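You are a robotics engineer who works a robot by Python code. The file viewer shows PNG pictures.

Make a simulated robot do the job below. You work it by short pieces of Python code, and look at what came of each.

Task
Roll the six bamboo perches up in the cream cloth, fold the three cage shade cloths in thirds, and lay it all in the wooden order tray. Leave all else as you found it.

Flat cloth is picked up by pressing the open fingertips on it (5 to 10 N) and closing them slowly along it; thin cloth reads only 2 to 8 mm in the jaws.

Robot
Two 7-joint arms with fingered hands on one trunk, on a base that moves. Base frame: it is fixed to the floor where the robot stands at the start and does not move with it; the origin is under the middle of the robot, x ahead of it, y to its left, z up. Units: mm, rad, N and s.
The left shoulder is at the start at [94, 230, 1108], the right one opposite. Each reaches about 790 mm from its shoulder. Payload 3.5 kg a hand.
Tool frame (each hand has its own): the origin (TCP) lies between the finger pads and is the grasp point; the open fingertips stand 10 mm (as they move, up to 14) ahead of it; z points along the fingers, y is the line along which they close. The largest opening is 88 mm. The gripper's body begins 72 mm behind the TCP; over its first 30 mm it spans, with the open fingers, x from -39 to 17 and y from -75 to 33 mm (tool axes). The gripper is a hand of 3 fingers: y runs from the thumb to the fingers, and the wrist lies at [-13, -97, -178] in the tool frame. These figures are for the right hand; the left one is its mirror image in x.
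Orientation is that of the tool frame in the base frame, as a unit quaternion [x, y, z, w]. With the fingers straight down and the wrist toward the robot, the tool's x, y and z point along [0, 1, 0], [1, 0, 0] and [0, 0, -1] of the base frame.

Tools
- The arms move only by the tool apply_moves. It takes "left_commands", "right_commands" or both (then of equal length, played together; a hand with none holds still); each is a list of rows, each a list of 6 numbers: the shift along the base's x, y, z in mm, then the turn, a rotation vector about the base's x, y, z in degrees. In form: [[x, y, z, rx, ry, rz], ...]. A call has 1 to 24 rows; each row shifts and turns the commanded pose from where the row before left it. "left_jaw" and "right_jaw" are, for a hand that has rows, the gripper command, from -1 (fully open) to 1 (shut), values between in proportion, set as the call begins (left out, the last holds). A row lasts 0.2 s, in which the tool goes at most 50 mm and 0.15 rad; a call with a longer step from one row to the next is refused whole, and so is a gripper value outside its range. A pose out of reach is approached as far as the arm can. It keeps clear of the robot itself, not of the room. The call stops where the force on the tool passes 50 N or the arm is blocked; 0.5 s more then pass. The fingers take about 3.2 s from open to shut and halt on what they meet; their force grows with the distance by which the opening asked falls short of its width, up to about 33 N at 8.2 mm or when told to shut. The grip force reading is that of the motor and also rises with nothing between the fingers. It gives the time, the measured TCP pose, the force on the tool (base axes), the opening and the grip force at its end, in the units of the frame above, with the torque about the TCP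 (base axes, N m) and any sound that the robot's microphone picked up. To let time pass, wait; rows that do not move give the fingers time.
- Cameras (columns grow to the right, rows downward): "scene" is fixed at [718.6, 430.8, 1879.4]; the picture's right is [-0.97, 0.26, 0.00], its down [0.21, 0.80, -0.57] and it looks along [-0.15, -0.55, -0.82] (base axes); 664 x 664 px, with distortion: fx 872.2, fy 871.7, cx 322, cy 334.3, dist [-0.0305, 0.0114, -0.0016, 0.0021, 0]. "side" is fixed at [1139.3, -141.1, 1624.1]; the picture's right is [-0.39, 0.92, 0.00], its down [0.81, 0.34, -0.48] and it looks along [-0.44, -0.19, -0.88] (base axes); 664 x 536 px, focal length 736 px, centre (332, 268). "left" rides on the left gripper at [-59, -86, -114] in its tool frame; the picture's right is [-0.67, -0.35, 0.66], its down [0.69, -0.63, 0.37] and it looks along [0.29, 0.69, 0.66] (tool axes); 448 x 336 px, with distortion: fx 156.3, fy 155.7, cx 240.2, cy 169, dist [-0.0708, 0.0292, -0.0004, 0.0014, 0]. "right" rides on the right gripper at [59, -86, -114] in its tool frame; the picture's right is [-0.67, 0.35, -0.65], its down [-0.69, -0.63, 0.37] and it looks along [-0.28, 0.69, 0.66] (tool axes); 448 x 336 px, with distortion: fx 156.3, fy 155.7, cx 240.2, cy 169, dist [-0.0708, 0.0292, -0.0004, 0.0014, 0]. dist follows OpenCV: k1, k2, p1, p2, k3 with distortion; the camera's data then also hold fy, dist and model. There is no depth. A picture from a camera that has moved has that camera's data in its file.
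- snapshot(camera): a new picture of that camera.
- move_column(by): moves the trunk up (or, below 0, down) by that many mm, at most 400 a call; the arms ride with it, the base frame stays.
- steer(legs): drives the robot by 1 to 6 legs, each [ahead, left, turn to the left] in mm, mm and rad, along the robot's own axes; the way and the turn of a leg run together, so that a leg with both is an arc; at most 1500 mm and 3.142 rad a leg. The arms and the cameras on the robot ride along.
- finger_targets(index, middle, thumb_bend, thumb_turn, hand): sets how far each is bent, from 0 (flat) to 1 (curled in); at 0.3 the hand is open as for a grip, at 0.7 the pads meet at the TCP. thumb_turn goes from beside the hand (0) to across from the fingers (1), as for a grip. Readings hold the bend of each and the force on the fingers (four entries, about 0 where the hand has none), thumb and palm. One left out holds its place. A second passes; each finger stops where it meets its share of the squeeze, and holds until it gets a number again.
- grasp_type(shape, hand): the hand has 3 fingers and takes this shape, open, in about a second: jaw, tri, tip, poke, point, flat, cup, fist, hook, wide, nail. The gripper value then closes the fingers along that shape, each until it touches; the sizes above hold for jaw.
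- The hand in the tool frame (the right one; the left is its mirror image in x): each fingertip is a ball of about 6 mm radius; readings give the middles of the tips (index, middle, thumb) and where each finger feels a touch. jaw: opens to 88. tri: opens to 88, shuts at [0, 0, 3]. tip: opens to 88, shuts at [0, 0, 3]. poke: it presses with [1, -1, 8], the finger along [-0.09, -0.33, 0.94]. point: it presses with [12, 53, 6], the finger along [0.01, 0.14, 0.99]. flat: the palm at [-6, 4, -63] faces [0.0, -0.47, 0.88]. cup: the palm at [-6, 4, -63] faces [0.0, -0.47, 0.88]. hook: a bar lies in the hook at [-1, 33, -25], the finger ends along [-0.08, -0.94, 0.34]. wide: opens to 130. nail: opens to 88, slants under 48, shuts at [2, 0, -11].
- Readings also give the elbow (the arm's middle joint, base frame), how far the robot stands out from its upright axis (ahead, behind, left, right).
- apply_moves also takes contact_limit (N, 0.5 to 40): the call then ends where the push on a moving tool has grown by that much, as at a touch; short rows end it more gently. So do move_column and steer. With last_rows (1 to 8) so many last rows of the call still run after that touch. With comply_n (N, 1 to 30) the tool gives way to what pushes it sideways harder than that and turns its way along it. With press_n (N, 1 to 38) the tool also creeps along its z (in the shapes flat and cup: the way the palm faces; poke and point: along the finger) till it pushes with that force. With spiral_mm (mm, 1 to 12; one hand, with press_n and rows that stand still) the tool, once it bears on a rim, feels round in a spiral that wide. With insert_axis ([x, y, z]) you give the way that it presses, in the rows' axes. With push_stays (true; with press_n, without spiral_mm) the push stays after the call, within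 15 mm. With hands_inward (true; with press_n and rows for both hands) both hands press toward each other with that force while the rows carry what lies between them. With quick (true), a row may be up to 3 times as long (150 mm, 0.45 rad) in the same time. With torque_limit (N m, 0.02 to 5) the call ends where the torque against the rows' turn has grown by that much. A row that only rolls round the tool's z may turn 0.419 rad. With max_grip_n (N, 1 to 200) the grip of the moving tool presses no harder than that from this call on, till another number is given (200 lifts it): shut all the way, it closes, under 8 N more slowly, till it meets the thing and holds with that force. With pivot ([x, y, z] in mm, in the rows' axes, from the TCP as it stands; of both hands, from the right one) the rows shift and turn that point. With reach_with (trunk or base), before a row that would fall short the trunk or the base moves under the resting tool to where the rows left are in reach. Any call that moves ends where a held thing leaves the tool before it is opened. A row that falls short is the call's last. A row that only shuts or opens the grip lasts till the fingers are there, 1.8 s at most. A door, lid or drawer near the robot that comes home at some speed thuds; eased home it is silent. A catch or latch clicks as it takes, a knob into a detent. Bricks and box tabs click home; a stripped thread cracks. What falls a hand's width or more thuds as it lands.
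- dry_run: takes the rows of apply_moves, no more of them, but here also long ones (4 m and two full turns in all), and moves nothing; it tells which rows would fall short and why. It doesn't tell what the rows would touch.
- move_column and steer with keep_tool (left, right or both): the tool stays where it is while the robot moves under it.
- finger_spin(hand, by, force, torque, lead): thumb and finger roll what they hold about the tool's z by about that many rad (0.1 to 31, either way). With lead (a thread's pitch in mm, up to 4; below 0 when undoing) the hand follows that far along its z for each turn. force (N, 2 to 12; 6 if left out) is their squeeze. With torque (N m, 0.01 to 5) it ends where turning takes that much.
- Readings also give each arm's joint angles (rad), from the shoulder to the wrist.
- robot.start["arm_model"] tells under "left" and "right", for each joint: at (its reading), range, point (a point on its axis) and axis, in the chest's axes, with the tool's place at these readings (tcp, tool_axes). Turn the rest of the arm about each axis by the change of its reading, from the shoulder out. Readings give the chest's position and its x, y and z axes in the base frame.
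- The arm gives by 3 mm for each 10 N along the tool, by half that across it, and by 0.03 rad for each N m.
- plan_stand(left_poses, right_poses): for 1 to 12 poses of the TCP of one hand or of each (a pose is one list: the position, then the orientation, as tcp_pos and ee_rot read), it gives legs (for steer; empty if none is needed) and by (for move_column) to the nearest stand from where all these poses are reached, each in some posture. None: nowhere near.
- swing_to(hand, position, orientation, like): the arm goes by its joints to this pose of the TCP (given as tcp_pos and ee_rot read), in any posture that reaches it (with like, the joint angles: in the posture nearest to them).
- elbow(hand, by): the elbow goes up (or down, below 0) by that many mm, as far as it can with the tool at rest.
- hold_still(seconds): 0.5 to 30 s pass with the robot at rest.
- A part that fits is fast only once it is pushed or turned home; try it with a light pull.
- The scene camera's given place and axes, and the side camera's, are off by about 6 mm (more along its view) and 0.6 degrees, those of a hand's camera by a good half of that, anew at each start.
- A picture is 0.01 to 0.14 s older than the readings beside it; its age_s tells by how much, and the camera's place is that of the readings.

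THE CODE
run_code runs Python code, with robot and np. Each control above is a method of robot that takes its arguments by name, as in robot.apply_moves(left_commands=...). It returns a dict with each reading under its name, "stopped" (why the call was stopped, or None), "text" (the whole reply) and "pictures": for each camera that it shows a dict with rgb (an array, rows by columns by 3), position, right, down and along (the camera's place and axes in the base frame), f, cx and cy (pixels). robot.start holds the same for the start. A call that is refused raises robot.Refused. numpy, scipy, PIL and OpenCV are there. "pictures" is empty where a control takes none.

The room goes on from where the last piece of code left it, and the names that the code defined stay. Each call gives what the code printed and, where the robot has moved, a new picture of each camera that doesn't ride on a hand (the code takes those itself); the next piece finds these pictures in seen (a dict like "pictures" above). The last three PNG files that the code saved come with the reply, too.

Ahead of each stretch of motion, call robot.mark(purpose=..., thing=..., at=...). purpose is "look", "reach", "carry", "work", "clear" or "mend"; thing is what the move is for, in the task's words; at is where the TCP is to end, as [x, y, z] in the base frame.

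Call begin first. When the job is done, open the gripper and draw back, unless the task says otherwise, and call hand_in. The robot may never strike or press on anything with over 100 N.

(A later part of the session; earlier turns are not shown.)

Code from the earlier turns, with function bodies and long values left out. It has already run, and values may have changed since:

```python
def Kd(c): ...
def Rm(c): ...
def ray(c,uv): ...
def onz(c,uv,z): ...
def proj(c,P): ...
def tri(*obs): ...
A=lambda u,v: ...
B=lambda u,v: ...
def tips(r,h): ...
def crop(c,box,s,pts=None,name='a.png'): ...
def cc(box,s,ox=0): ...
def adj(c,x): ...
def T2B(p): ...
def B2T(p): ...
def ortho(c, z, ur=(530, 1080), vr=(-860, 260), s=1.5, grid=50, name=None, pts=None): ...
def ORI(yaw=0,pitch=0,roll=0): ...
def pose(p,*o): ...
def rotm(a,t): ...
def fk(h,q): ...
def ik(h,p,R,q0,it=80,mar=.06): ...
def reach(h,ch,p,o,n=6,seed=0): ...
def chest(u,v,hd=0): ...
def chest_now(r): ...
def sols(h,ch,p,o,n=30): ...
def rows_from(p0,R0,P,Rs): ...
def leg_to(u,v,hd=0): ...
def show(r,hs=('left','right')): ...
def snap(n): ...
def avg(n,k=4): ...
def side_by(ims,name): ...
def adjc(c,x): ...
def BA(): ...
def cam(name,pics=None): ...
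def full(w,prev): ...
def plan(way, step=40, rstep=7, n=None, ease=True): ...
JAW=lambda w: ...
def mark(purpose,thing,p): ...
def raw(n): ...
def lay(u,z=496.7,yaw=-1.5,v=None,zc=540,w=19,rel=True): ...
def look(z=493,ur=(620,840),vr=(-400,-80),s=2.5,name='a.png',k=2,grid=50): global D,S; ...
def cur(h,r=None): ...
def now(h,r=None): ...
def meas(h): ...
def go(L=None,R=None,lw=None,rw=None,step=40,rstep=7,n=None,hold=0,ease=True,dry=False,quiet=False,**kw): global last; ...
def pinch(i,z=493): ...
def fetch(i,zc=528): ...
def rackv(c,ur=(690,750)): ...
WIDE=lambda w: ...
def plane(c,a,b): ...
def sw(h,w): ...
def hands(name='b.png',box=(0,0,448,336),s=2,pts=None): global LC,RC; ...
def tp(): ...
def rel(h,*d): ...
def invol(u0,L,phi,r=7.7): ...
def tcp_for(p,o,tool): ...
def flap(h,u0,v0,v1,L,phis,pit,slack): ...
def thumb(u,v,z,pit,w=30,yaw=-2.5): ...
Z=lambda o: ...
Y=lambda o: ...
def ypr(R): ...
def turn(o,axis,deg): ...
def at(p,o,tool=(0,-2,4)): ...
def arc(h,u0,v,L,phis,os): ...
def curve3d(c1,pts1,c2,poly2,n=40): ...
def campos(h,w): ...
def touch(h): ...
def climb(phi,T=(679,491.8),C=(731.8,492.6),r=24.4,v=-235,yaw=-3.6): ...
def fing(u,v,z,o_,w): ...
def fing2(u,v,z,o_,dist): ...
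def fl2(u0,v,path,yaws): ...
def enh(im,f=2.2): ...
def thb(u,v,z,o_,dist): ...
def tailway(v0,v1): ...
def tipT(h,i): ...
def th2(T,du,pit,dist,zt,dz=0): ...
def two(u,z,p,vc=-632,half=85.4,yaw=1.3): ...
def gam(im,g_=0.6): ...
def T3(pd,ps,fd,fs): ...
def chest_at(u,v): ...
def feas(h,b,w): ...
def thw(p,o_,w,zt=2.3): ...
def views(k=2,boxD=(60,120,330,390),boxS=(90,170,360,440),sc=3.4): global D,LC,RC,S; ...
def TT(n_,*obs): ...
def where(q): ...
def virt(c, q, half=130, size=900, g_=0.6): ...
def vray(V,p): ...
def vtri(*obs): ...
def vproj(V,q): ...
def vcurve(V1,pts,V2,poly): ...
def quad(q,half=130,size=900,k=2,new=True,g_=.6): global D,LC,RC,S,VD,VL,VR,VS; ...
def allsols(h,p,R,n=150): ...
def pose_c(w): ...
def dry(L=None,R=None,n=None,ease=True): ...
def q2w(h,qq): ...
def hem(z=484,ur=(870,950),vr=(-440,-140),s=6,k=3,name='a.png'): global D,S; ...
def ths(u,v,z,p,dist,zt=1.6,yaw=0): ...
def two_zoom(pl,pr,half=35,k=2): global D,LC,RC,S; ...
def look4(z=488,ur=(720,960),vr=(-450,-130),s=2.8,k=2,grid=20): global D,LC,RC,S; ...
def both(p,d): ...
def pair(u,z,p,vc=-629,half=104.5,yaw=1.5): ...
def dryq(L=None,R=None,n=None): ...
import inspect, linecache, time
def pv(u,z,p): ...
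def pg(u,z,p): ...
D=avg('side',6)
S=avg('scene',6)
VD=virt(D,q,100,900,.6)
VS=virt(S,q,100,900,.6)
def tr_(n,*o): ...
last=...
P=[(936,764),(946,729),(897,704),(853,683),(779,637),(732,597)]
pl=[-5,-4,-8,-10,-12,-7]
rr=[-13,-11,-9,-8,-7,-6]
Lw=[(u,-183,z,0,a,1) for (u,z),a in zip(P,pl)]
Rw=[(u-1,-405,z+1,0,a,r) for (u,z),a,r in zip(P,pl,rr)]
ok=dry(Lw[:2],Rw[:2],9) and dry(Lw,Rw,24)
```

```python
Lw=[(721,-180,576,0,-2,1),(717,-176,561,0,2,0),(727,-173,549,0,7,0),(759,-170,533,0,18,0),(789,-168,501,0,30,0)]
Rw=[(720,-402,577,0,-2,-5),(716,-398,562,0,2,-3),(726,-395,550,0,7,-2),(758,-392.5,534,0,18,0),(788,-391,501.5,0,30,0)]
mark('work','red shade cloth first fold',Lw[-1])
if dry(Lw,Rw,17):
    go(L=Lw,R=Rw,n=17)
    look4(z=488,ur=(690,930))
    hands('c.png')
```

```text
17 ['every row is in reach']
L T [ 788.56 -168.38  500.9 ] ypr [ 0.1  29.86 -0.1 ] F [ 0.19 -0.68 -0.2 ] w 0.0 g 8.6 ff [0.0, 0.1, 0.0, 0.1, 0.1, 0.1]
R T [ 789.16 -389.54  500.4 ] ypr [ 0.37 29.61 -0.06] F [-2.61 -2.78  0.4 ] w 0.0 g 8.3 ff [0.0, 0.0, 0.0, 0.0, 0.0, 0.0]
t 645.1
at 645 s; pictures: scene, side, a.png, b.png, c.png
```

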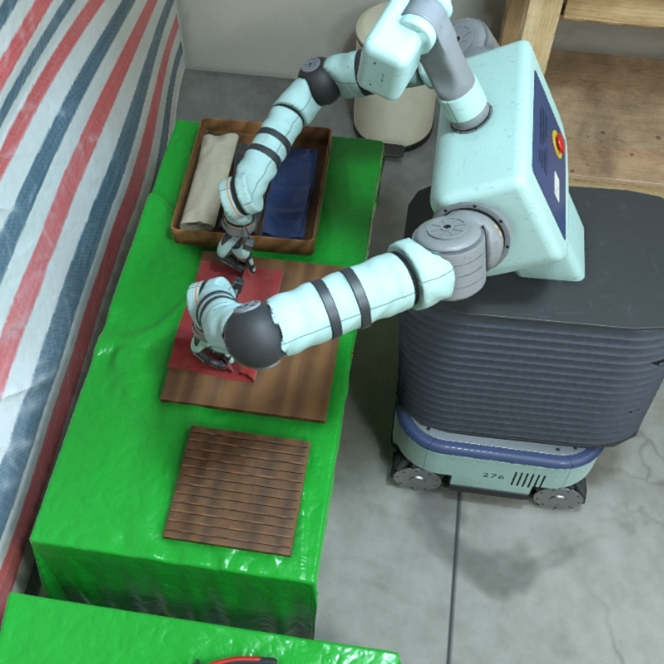

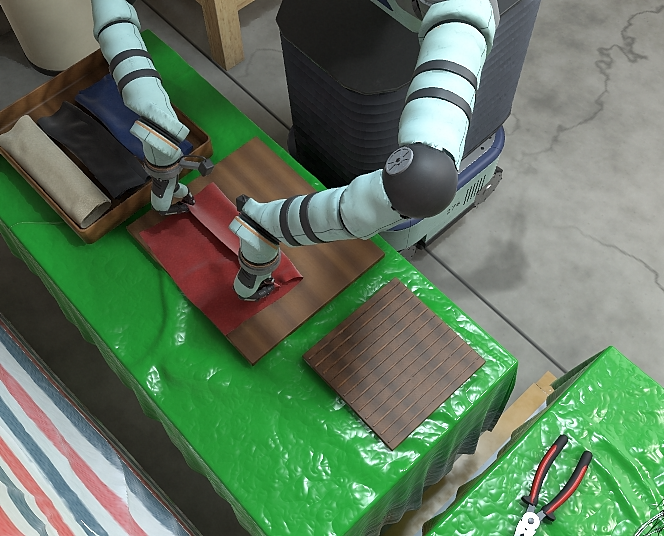

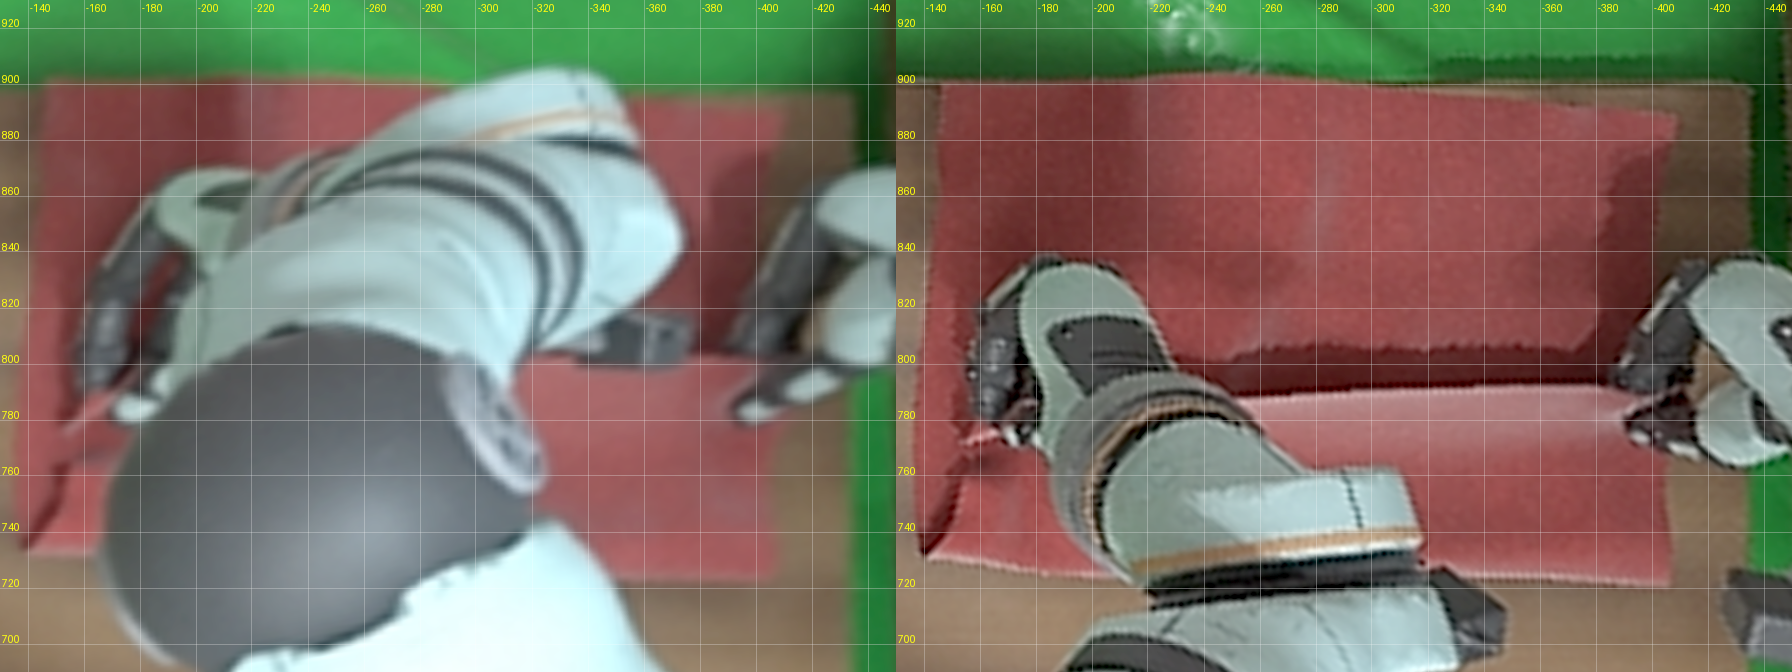

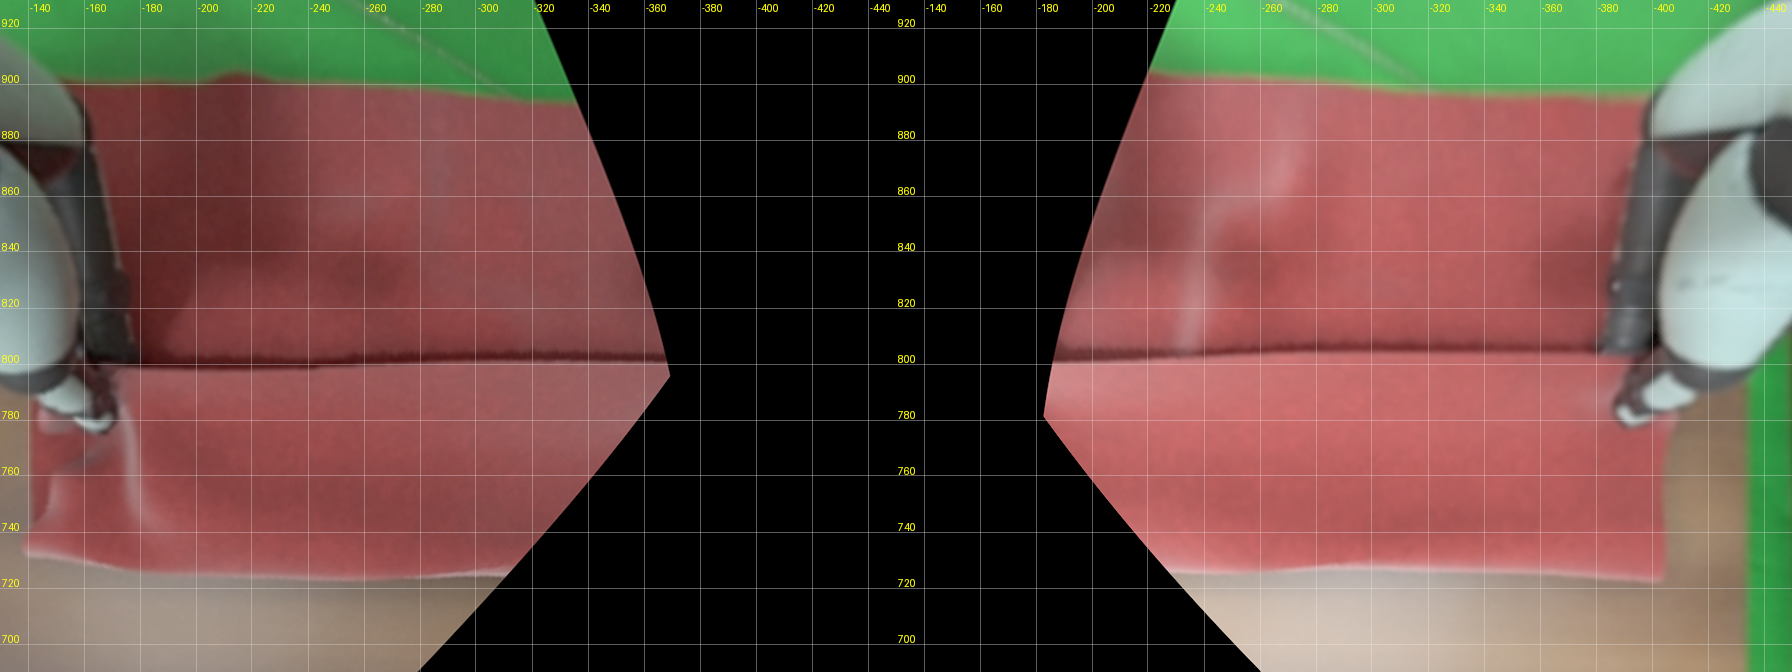

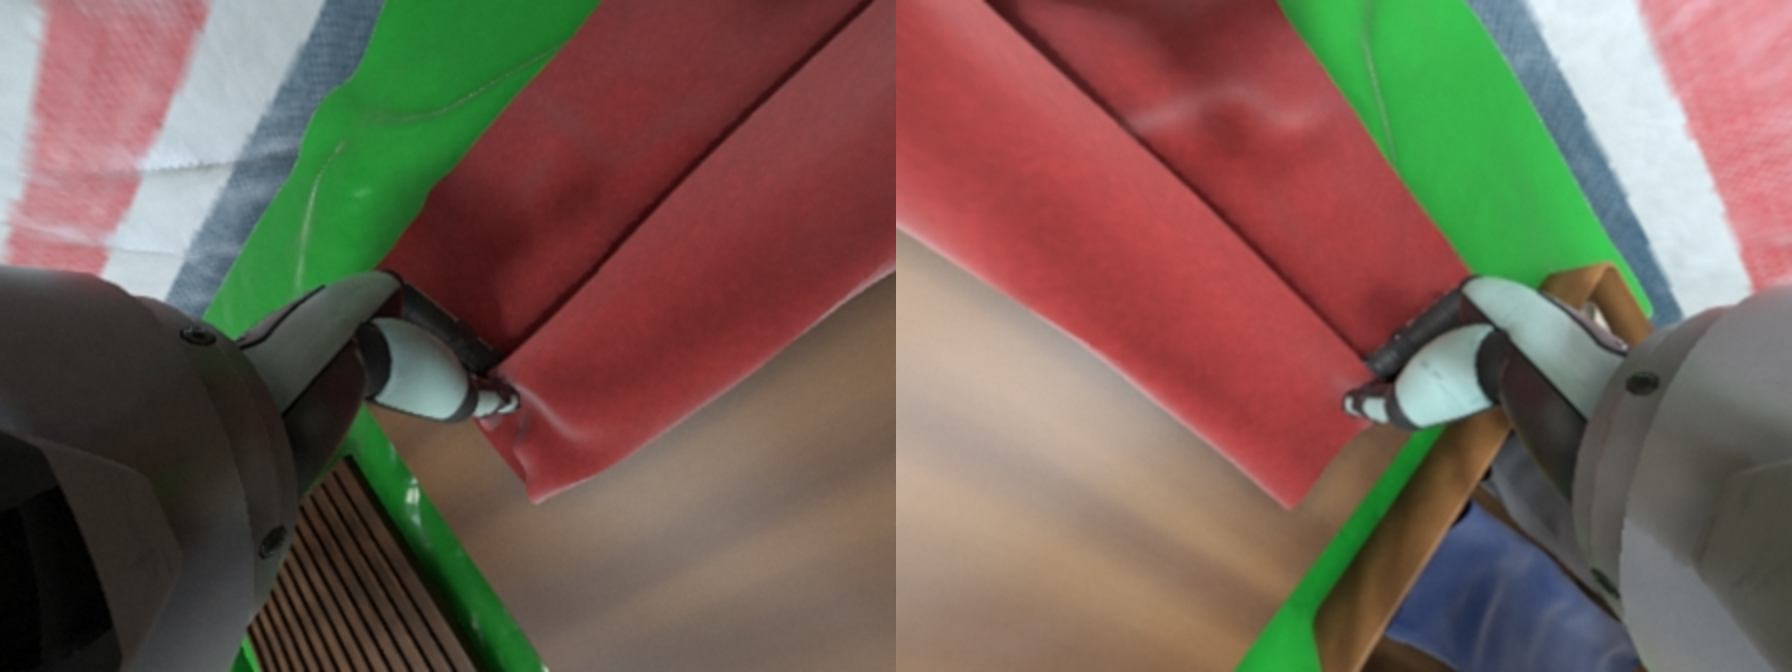

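```python
go(L=[(793,-168,500.5,0,30,0)],R=[(790,-391,501,0,30,0)],n=2,quiet=True)
mark('clear','red shade cloth',(802,-167,508))
go(L=[(802,-167,508,0,29,0)],R=[(799,-391,508,0,29,0)],lw=21,rw=21,n=4,max_grip_n=9)
Lw=[(822,-167,522,0,24,0),(862,-168,526,0,15,0),ths(879,-168,503,8,33.5)]
Rw=[(819,-391,522,0,24,0),(856,-389,526,0,15,0),ths(870,-387,503,8,33.5)]
mark('reach','red shade cloth far hem',Lw[-1])
if dry(Lw,Rw,11): go(L=Lw,R=Rw,n=11)
print([tipT(h,i).round(1) for h in('left','right') for i in range(3)])
look4(z=486,ur=(700,940))
```

```text
L T [ 801.43 -167.35  508.  ] ypr [ 0.23 29.16 -0.1 ] F [ 0.23  0.97 -0.6 ] w 20.2 g 0.1 ff [0.0, 0.1, 0.0, 0.1, 0.0, 0.1]
R T [ 800.28 -390.03  507.4 ] ypr [ 0.35 28.59 -0.03] F [-4.47 -3.26  0.7 ] w 21.3 g 0.1 ff [0.1, 0.0, 0.0, 0.1, 0.1, 0.0]
t 647.2
11 ['every row is in reach']
L T [ 895.37 -168.32  502.2 ] ypr [0.23 7.92 0.27] F [ 1.26  0.11 -1.  ] w 20.2 g 0.2 ff [0.0, 0.1, 0.0, 0.1, 0.0, 0.0]
R T [ 887.94 -386.11  501.3 ] ypr [0.38 7.95 0.02] F [-1.1  -2.99  0.5 ] w 21.3 g 0.0 ff [0.0, 0.0, 0.0, 0.0, 0.0, 0.0]
t 649.9
[array([ 911.7, -173.4,  496.3]), array([ 912.1, -158.1,  495.6]), array([ 878.7, -168.6,  502.7]), array([ 904.5, -380.5,  496.2]), array([ 904.8, -395. ,  495.6]), array([ 870.6, -385.8,  502.7])]
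at 650 s; pictures: scene, side, a.png, b.png
```

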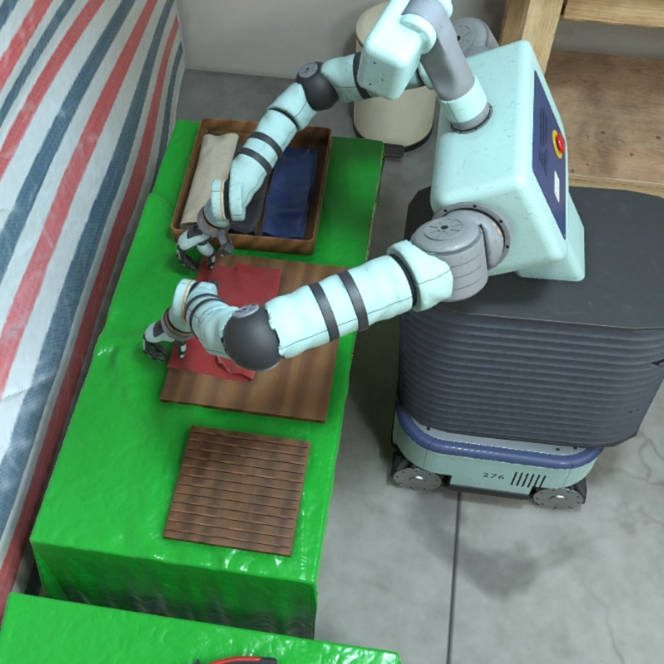

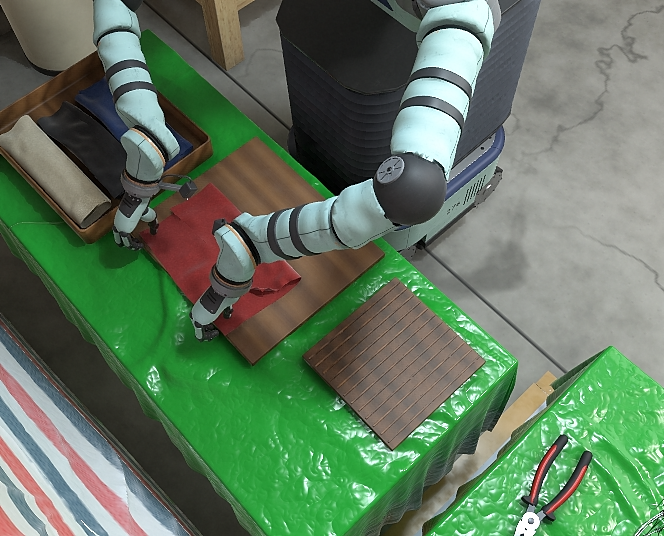

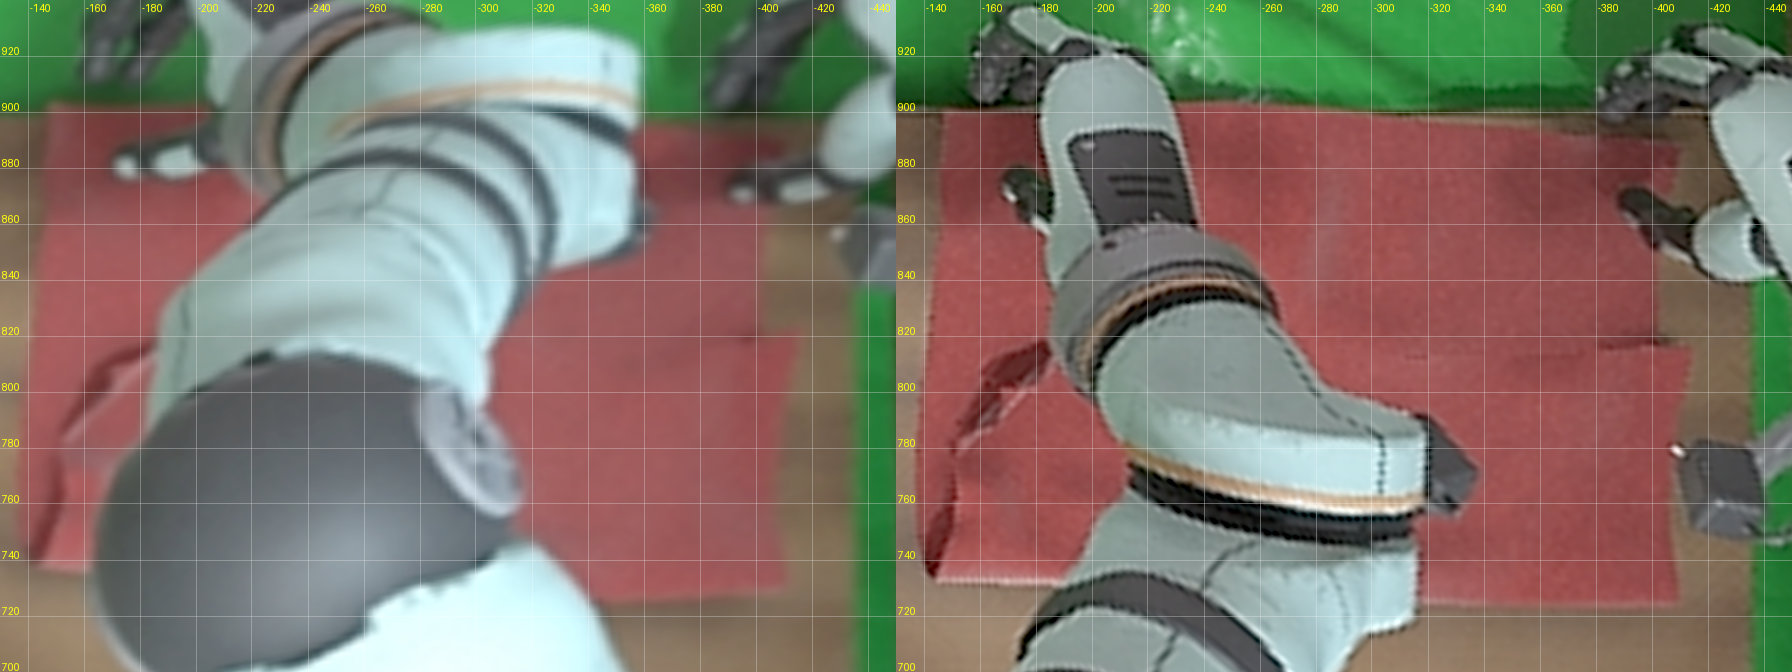

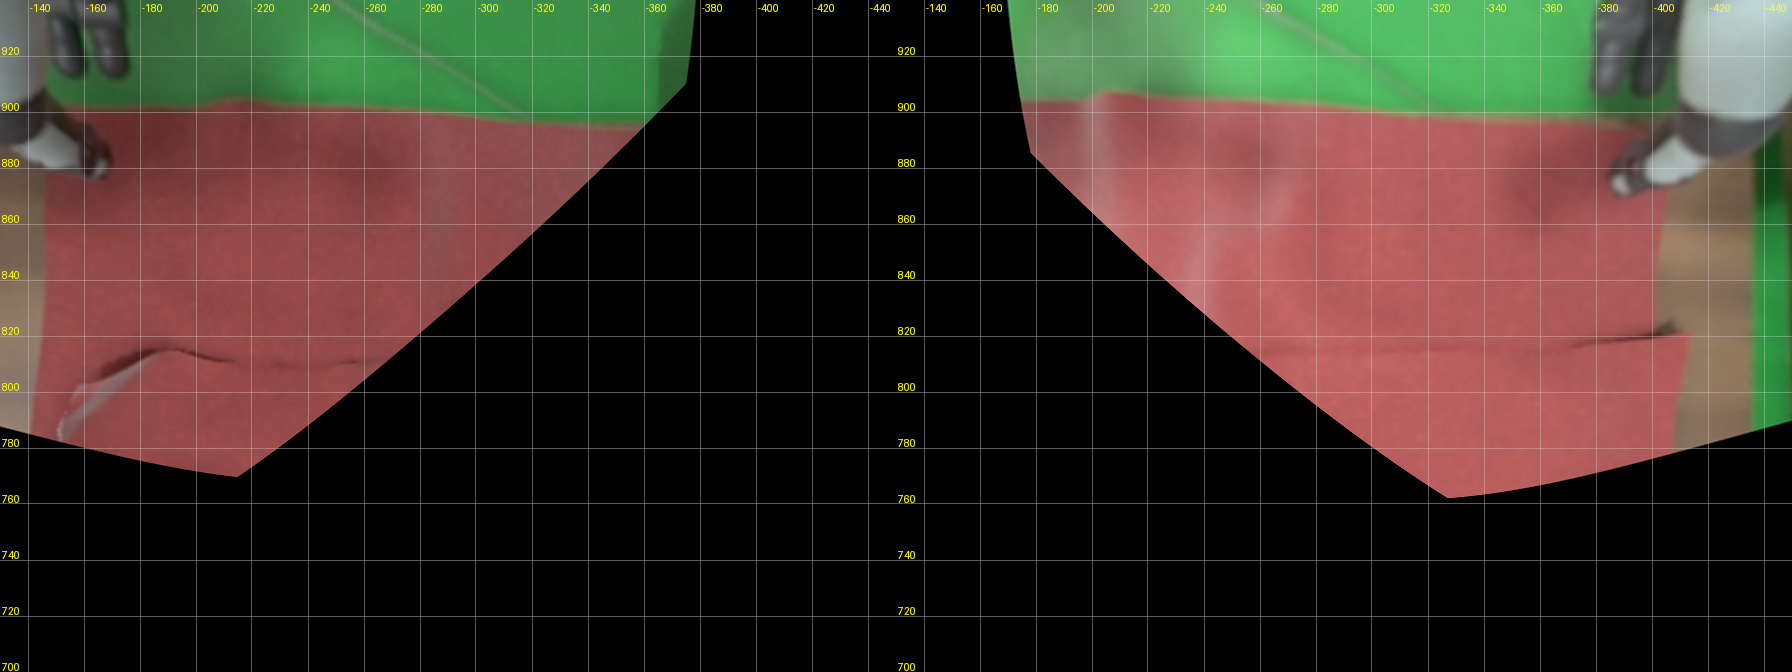

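```python
quad((795,-165,495),45,k=4,g_=.55)
```

```text
at 650 s; pictures: a.png, b.png
```

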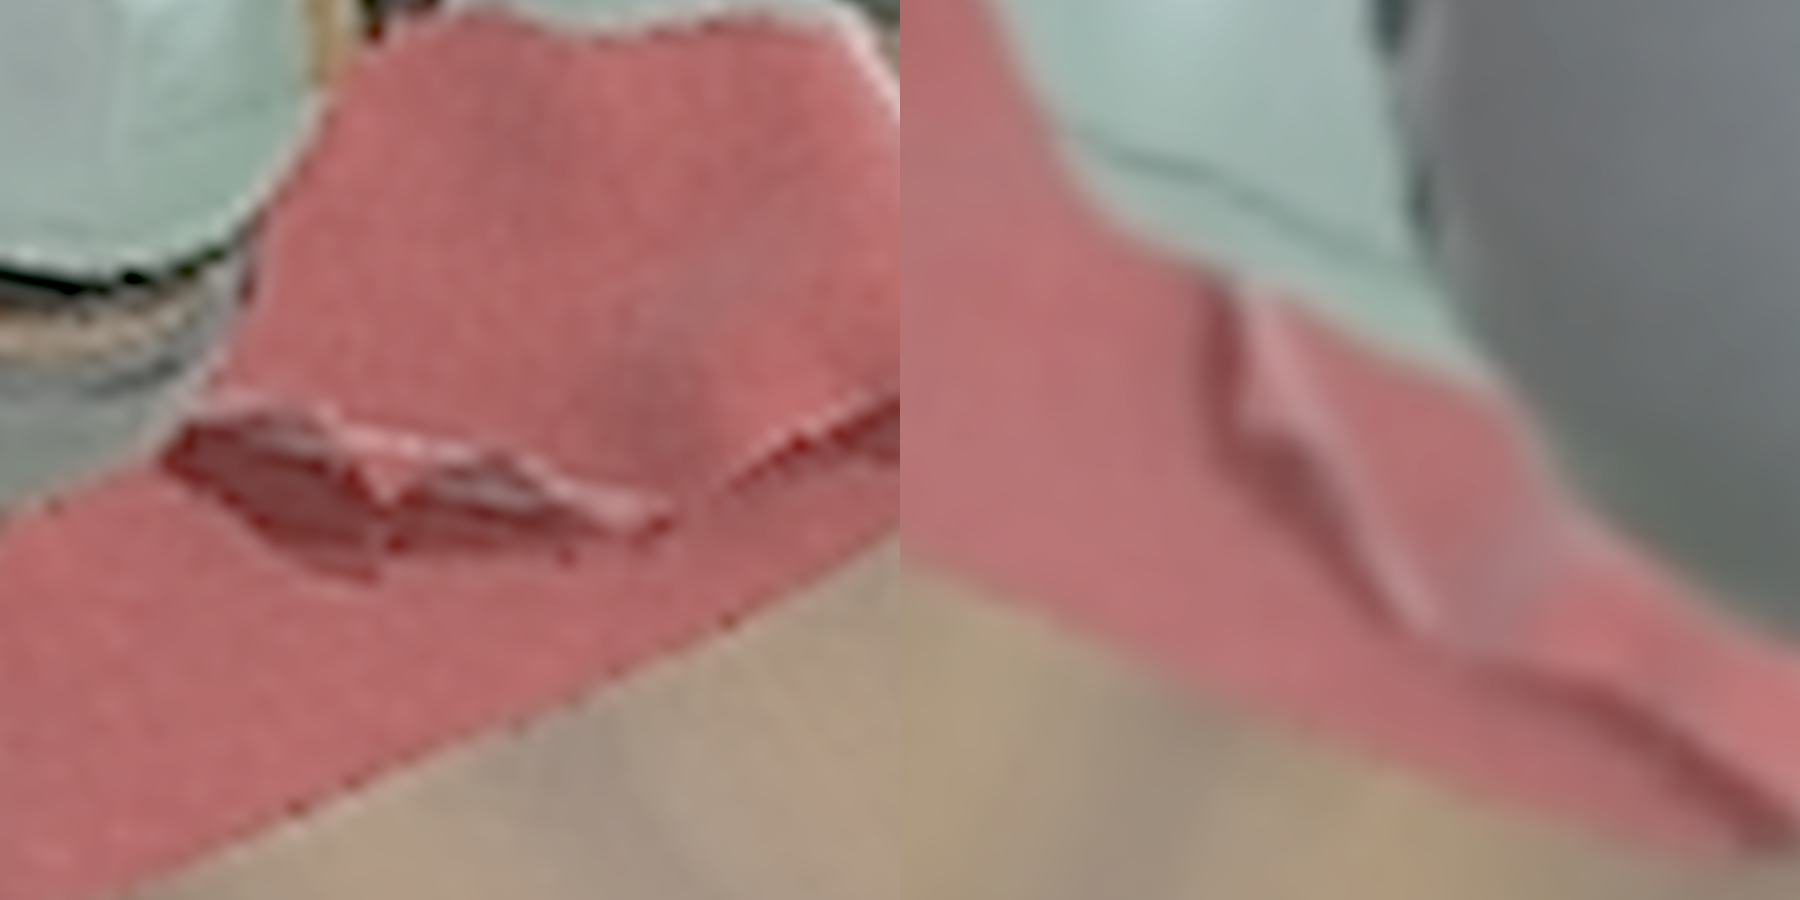

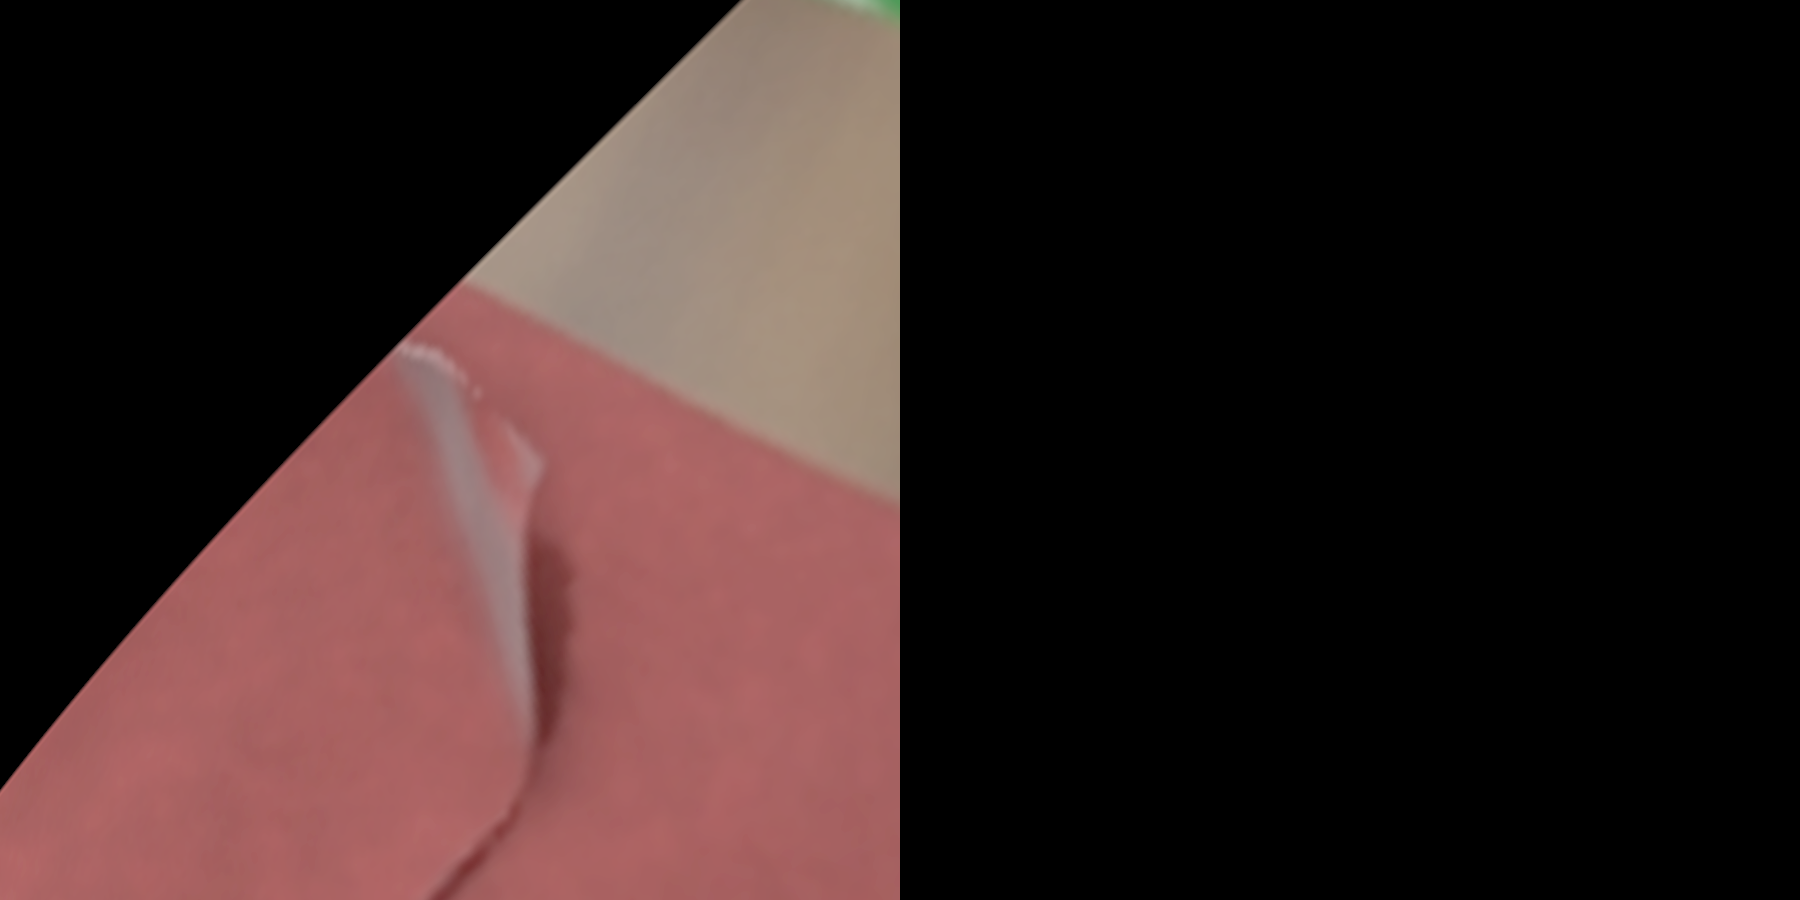

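```python
print(vtri((VD,(388,500)),(VS,(352,425)),(VL,(545,465))))
def fgs(u,v,z,p,dist=33.5): return (*tcp_for((u,v,z),(0,p,0),(2.5,dist/2,3.8)),0,p,0)
Lw=[fgs(870,-172,520,10),fgs(800,-184,524,13),fgs(781,-184,508,14),fgs(787,-179,497.5,14),fgs(812,-158,496,14)]
mark('work','red shade cloth corner',Lw[-1])
if dry(Lw,None,15):
    go(L=Lw,n=15)
    Lw=[fgs(826,-155,503,13),fgs(870,-162,509,10),ths(879,-168,503,8,33.5)]
    mark('reach','red shade cloth far hem',Lw[-1])
    go(L=Lw,n=6)
    quad((795,-165,495),45,k=3,g_=.55)
    side_by([gam(ortho(c,486,(700,940),(-450,-130),2.8,20),.7) for c in(S,D)],'c.png')
```

```text
(array([ 804.3, -163. ,  497. ]), [0.7, 0.5, 0.4])
15 ['every row is in reach']
L T [ 796.17 -160.8   504.5 ] ypr [ 0.09 13.96  0.08] F [-0.89  0.05 -0.8 ] w 20.2 g 0.0 ff [0.0, 0.0, 0.0, 0.0, 0.1, 0.0]
t 653.3
L T [ 895.23 -168.49  502.6 ] ypr [0.13 8.15 0.13] F [ 0.04 -0.09 -0.9 ] w 20.2 g 0.1 ff [0.0, 0.0, 0.0, 0.1, 0.0, 0.0]
t 654.9
at 655 s; pictures: scene, side, a.png, b.png, c.png
```

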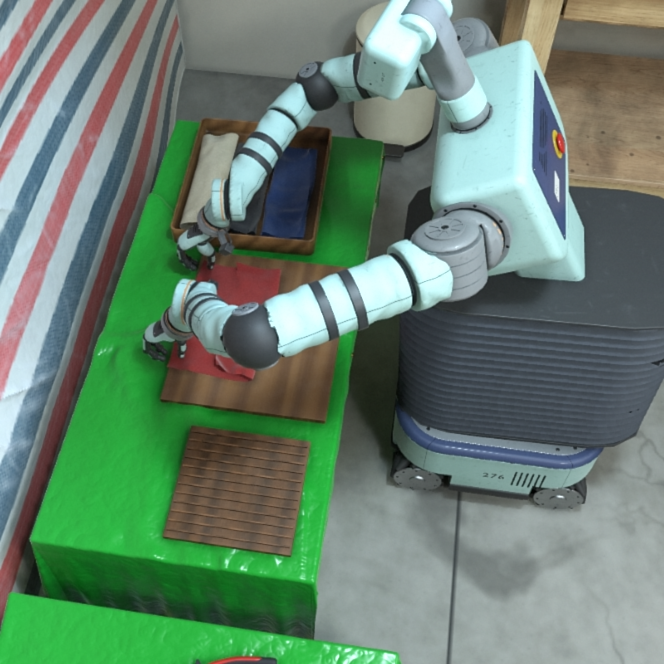

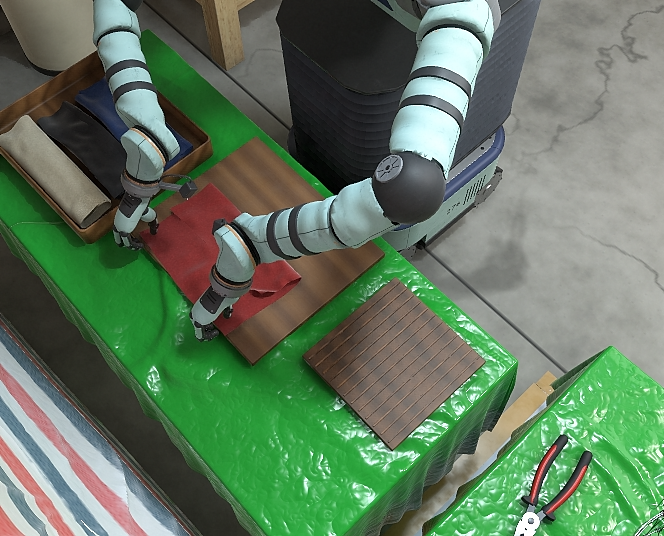

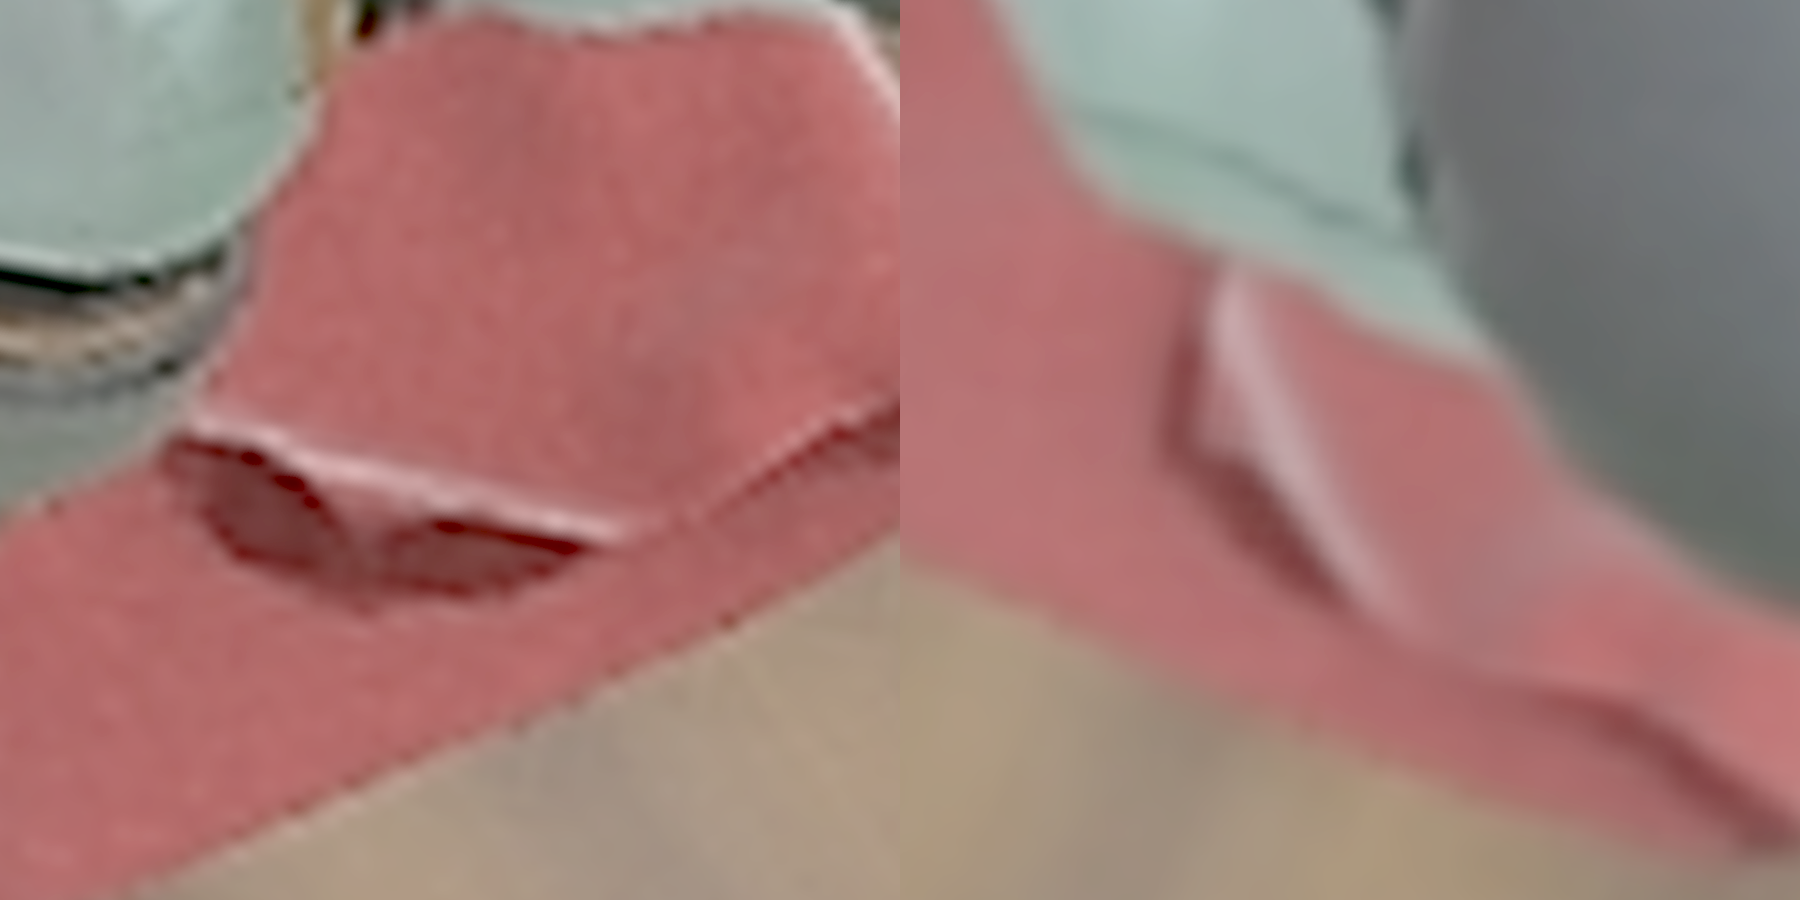

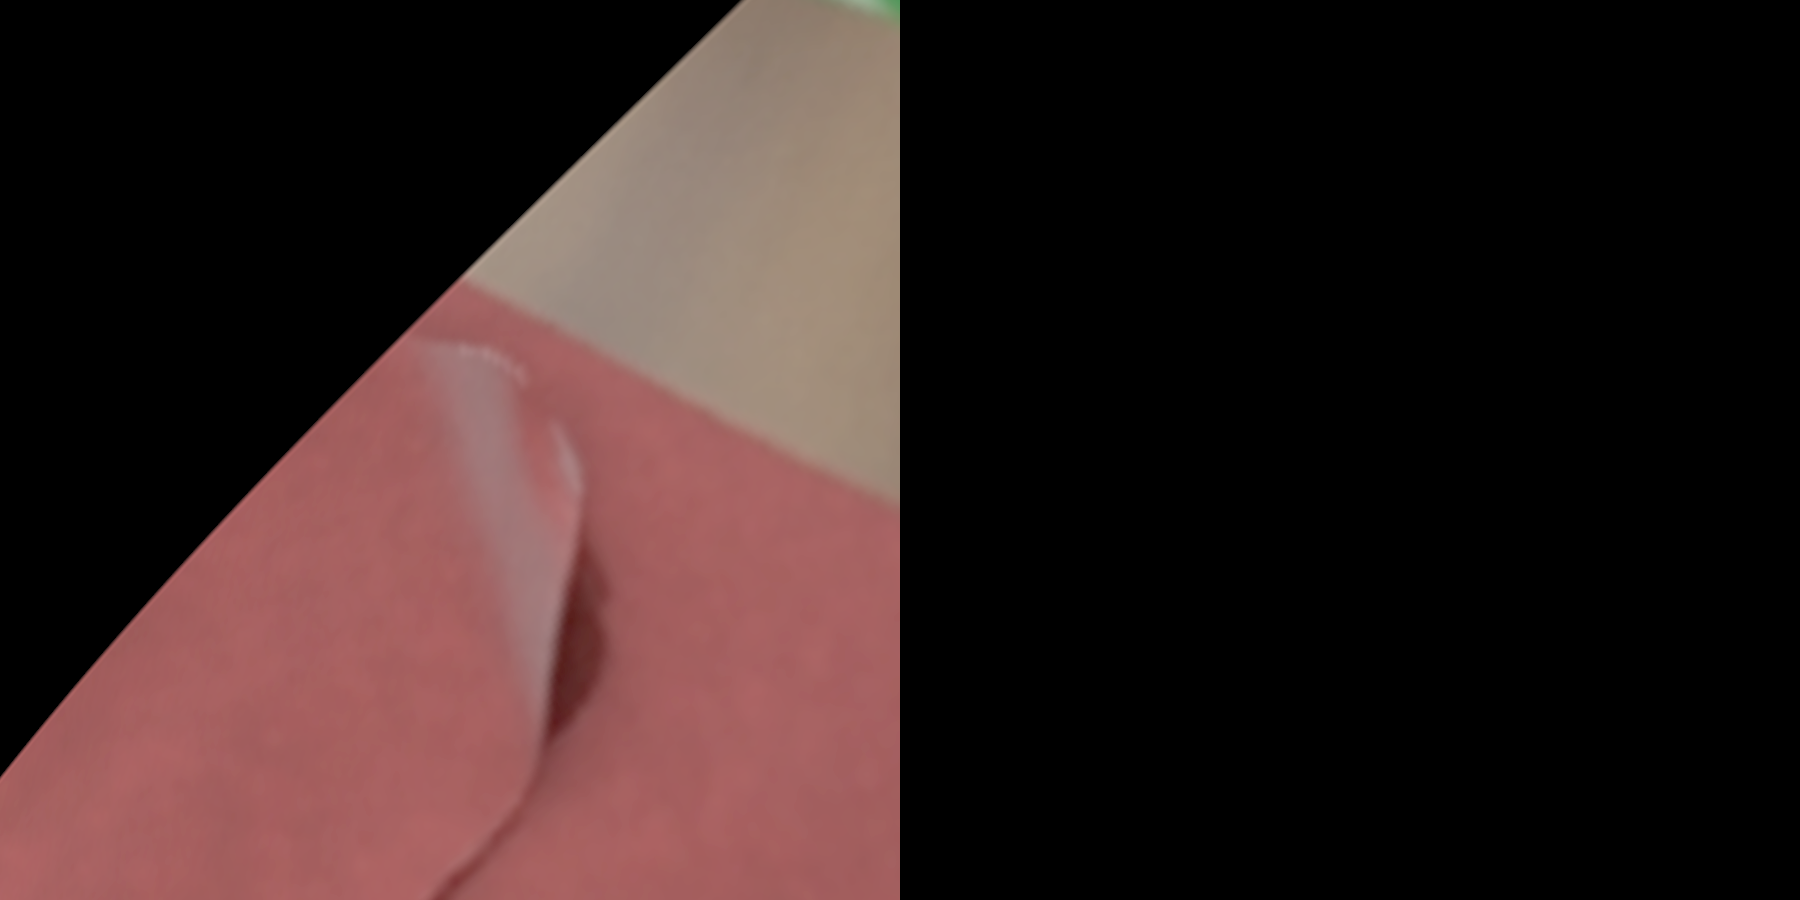

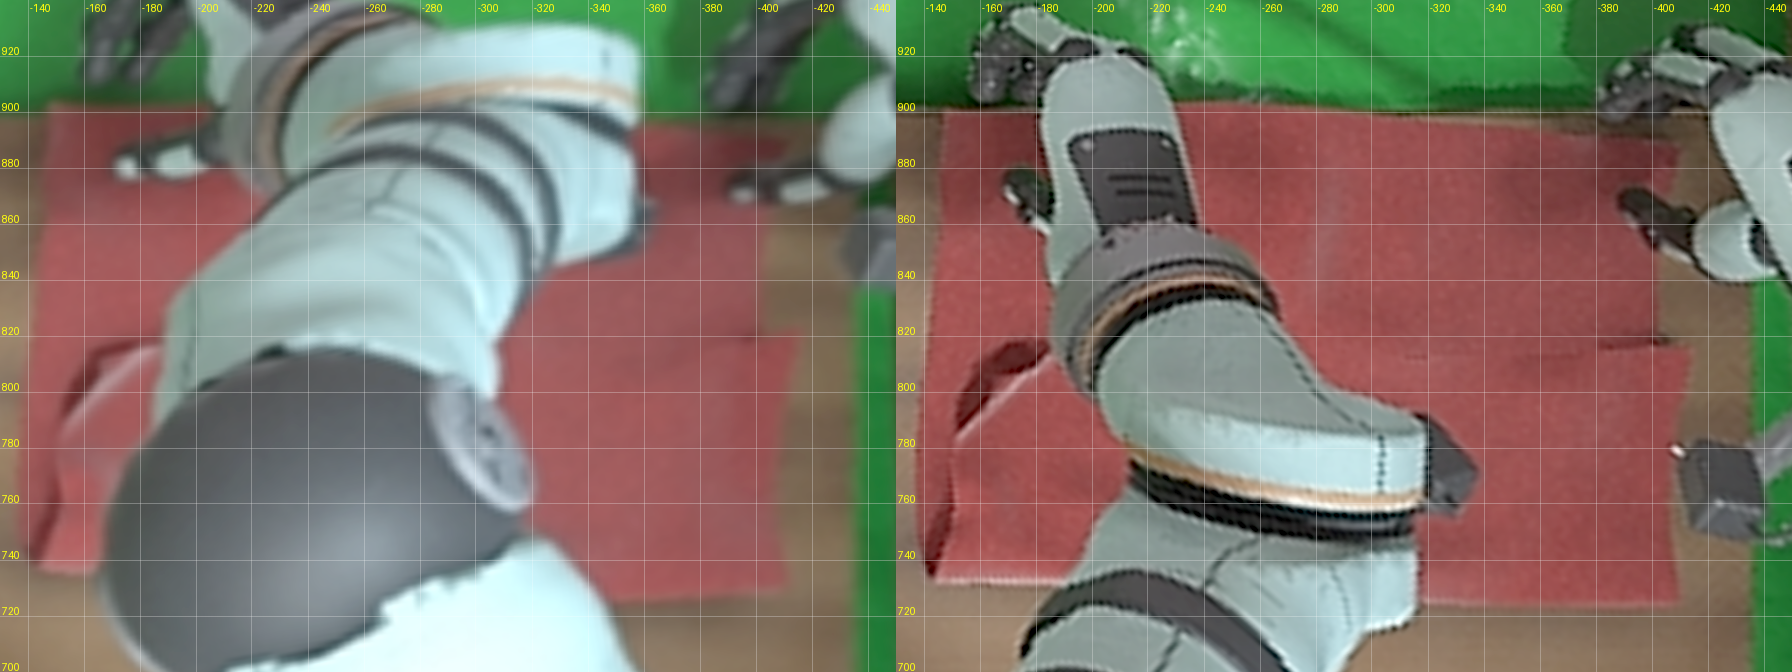

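```python
mark('reach','red shade cloth far hem',(897,-168,488))
go(L=[ths(880,-168,494,8,33.5),ths(880.5,-168,491.1,9,33.5),ths(884,-168,491.1,10,33.5),ths(887.5,-168,491.1,11,33.5)],R=[ths(870.5,-387,494.5,3,33.5),ths(871,-387,491,2,33.5),ths(879.5,-387,491,7,33.5),ths(887.5,-387,491,11,33.5)],n=9)
print([tipT(h,i).round(1) for h in('left','right') for i in range(3)])
look4(z=486,ur=(700,940))
```

```text
L T [ 903.41 -167.97  490.5 ] ypr [-0.01 10.85 -0.03] F [-0.61  0.39  2.  ] w 20.4 g 0.0 ff [0.0, 0.0, 0.0, 0.0, 0.0, 0.0]
R T [ 905.15 -385.79  490.8 ] ypr [ 0.5  10.85  0.02] F [-4.14 -1.26  5.8 ] w 22.1 g 0.1 ff [0.0, 0.0, 0.1, 0.0, 0.0, 0.0]
t 657.2
[array([ 919.4, -173.2,  483.8]), array([ 919.8, -157.9,  483. ]), array([ 885.4, -167.9,  490.5]), array([ 921.4, -380.1,  484.8]), array([ 921.7, -394.6,  484.3]), array([ 887.9, -385.5,  493.1])]
at 657 s; pictures: scene, side, a.png, b.png
```

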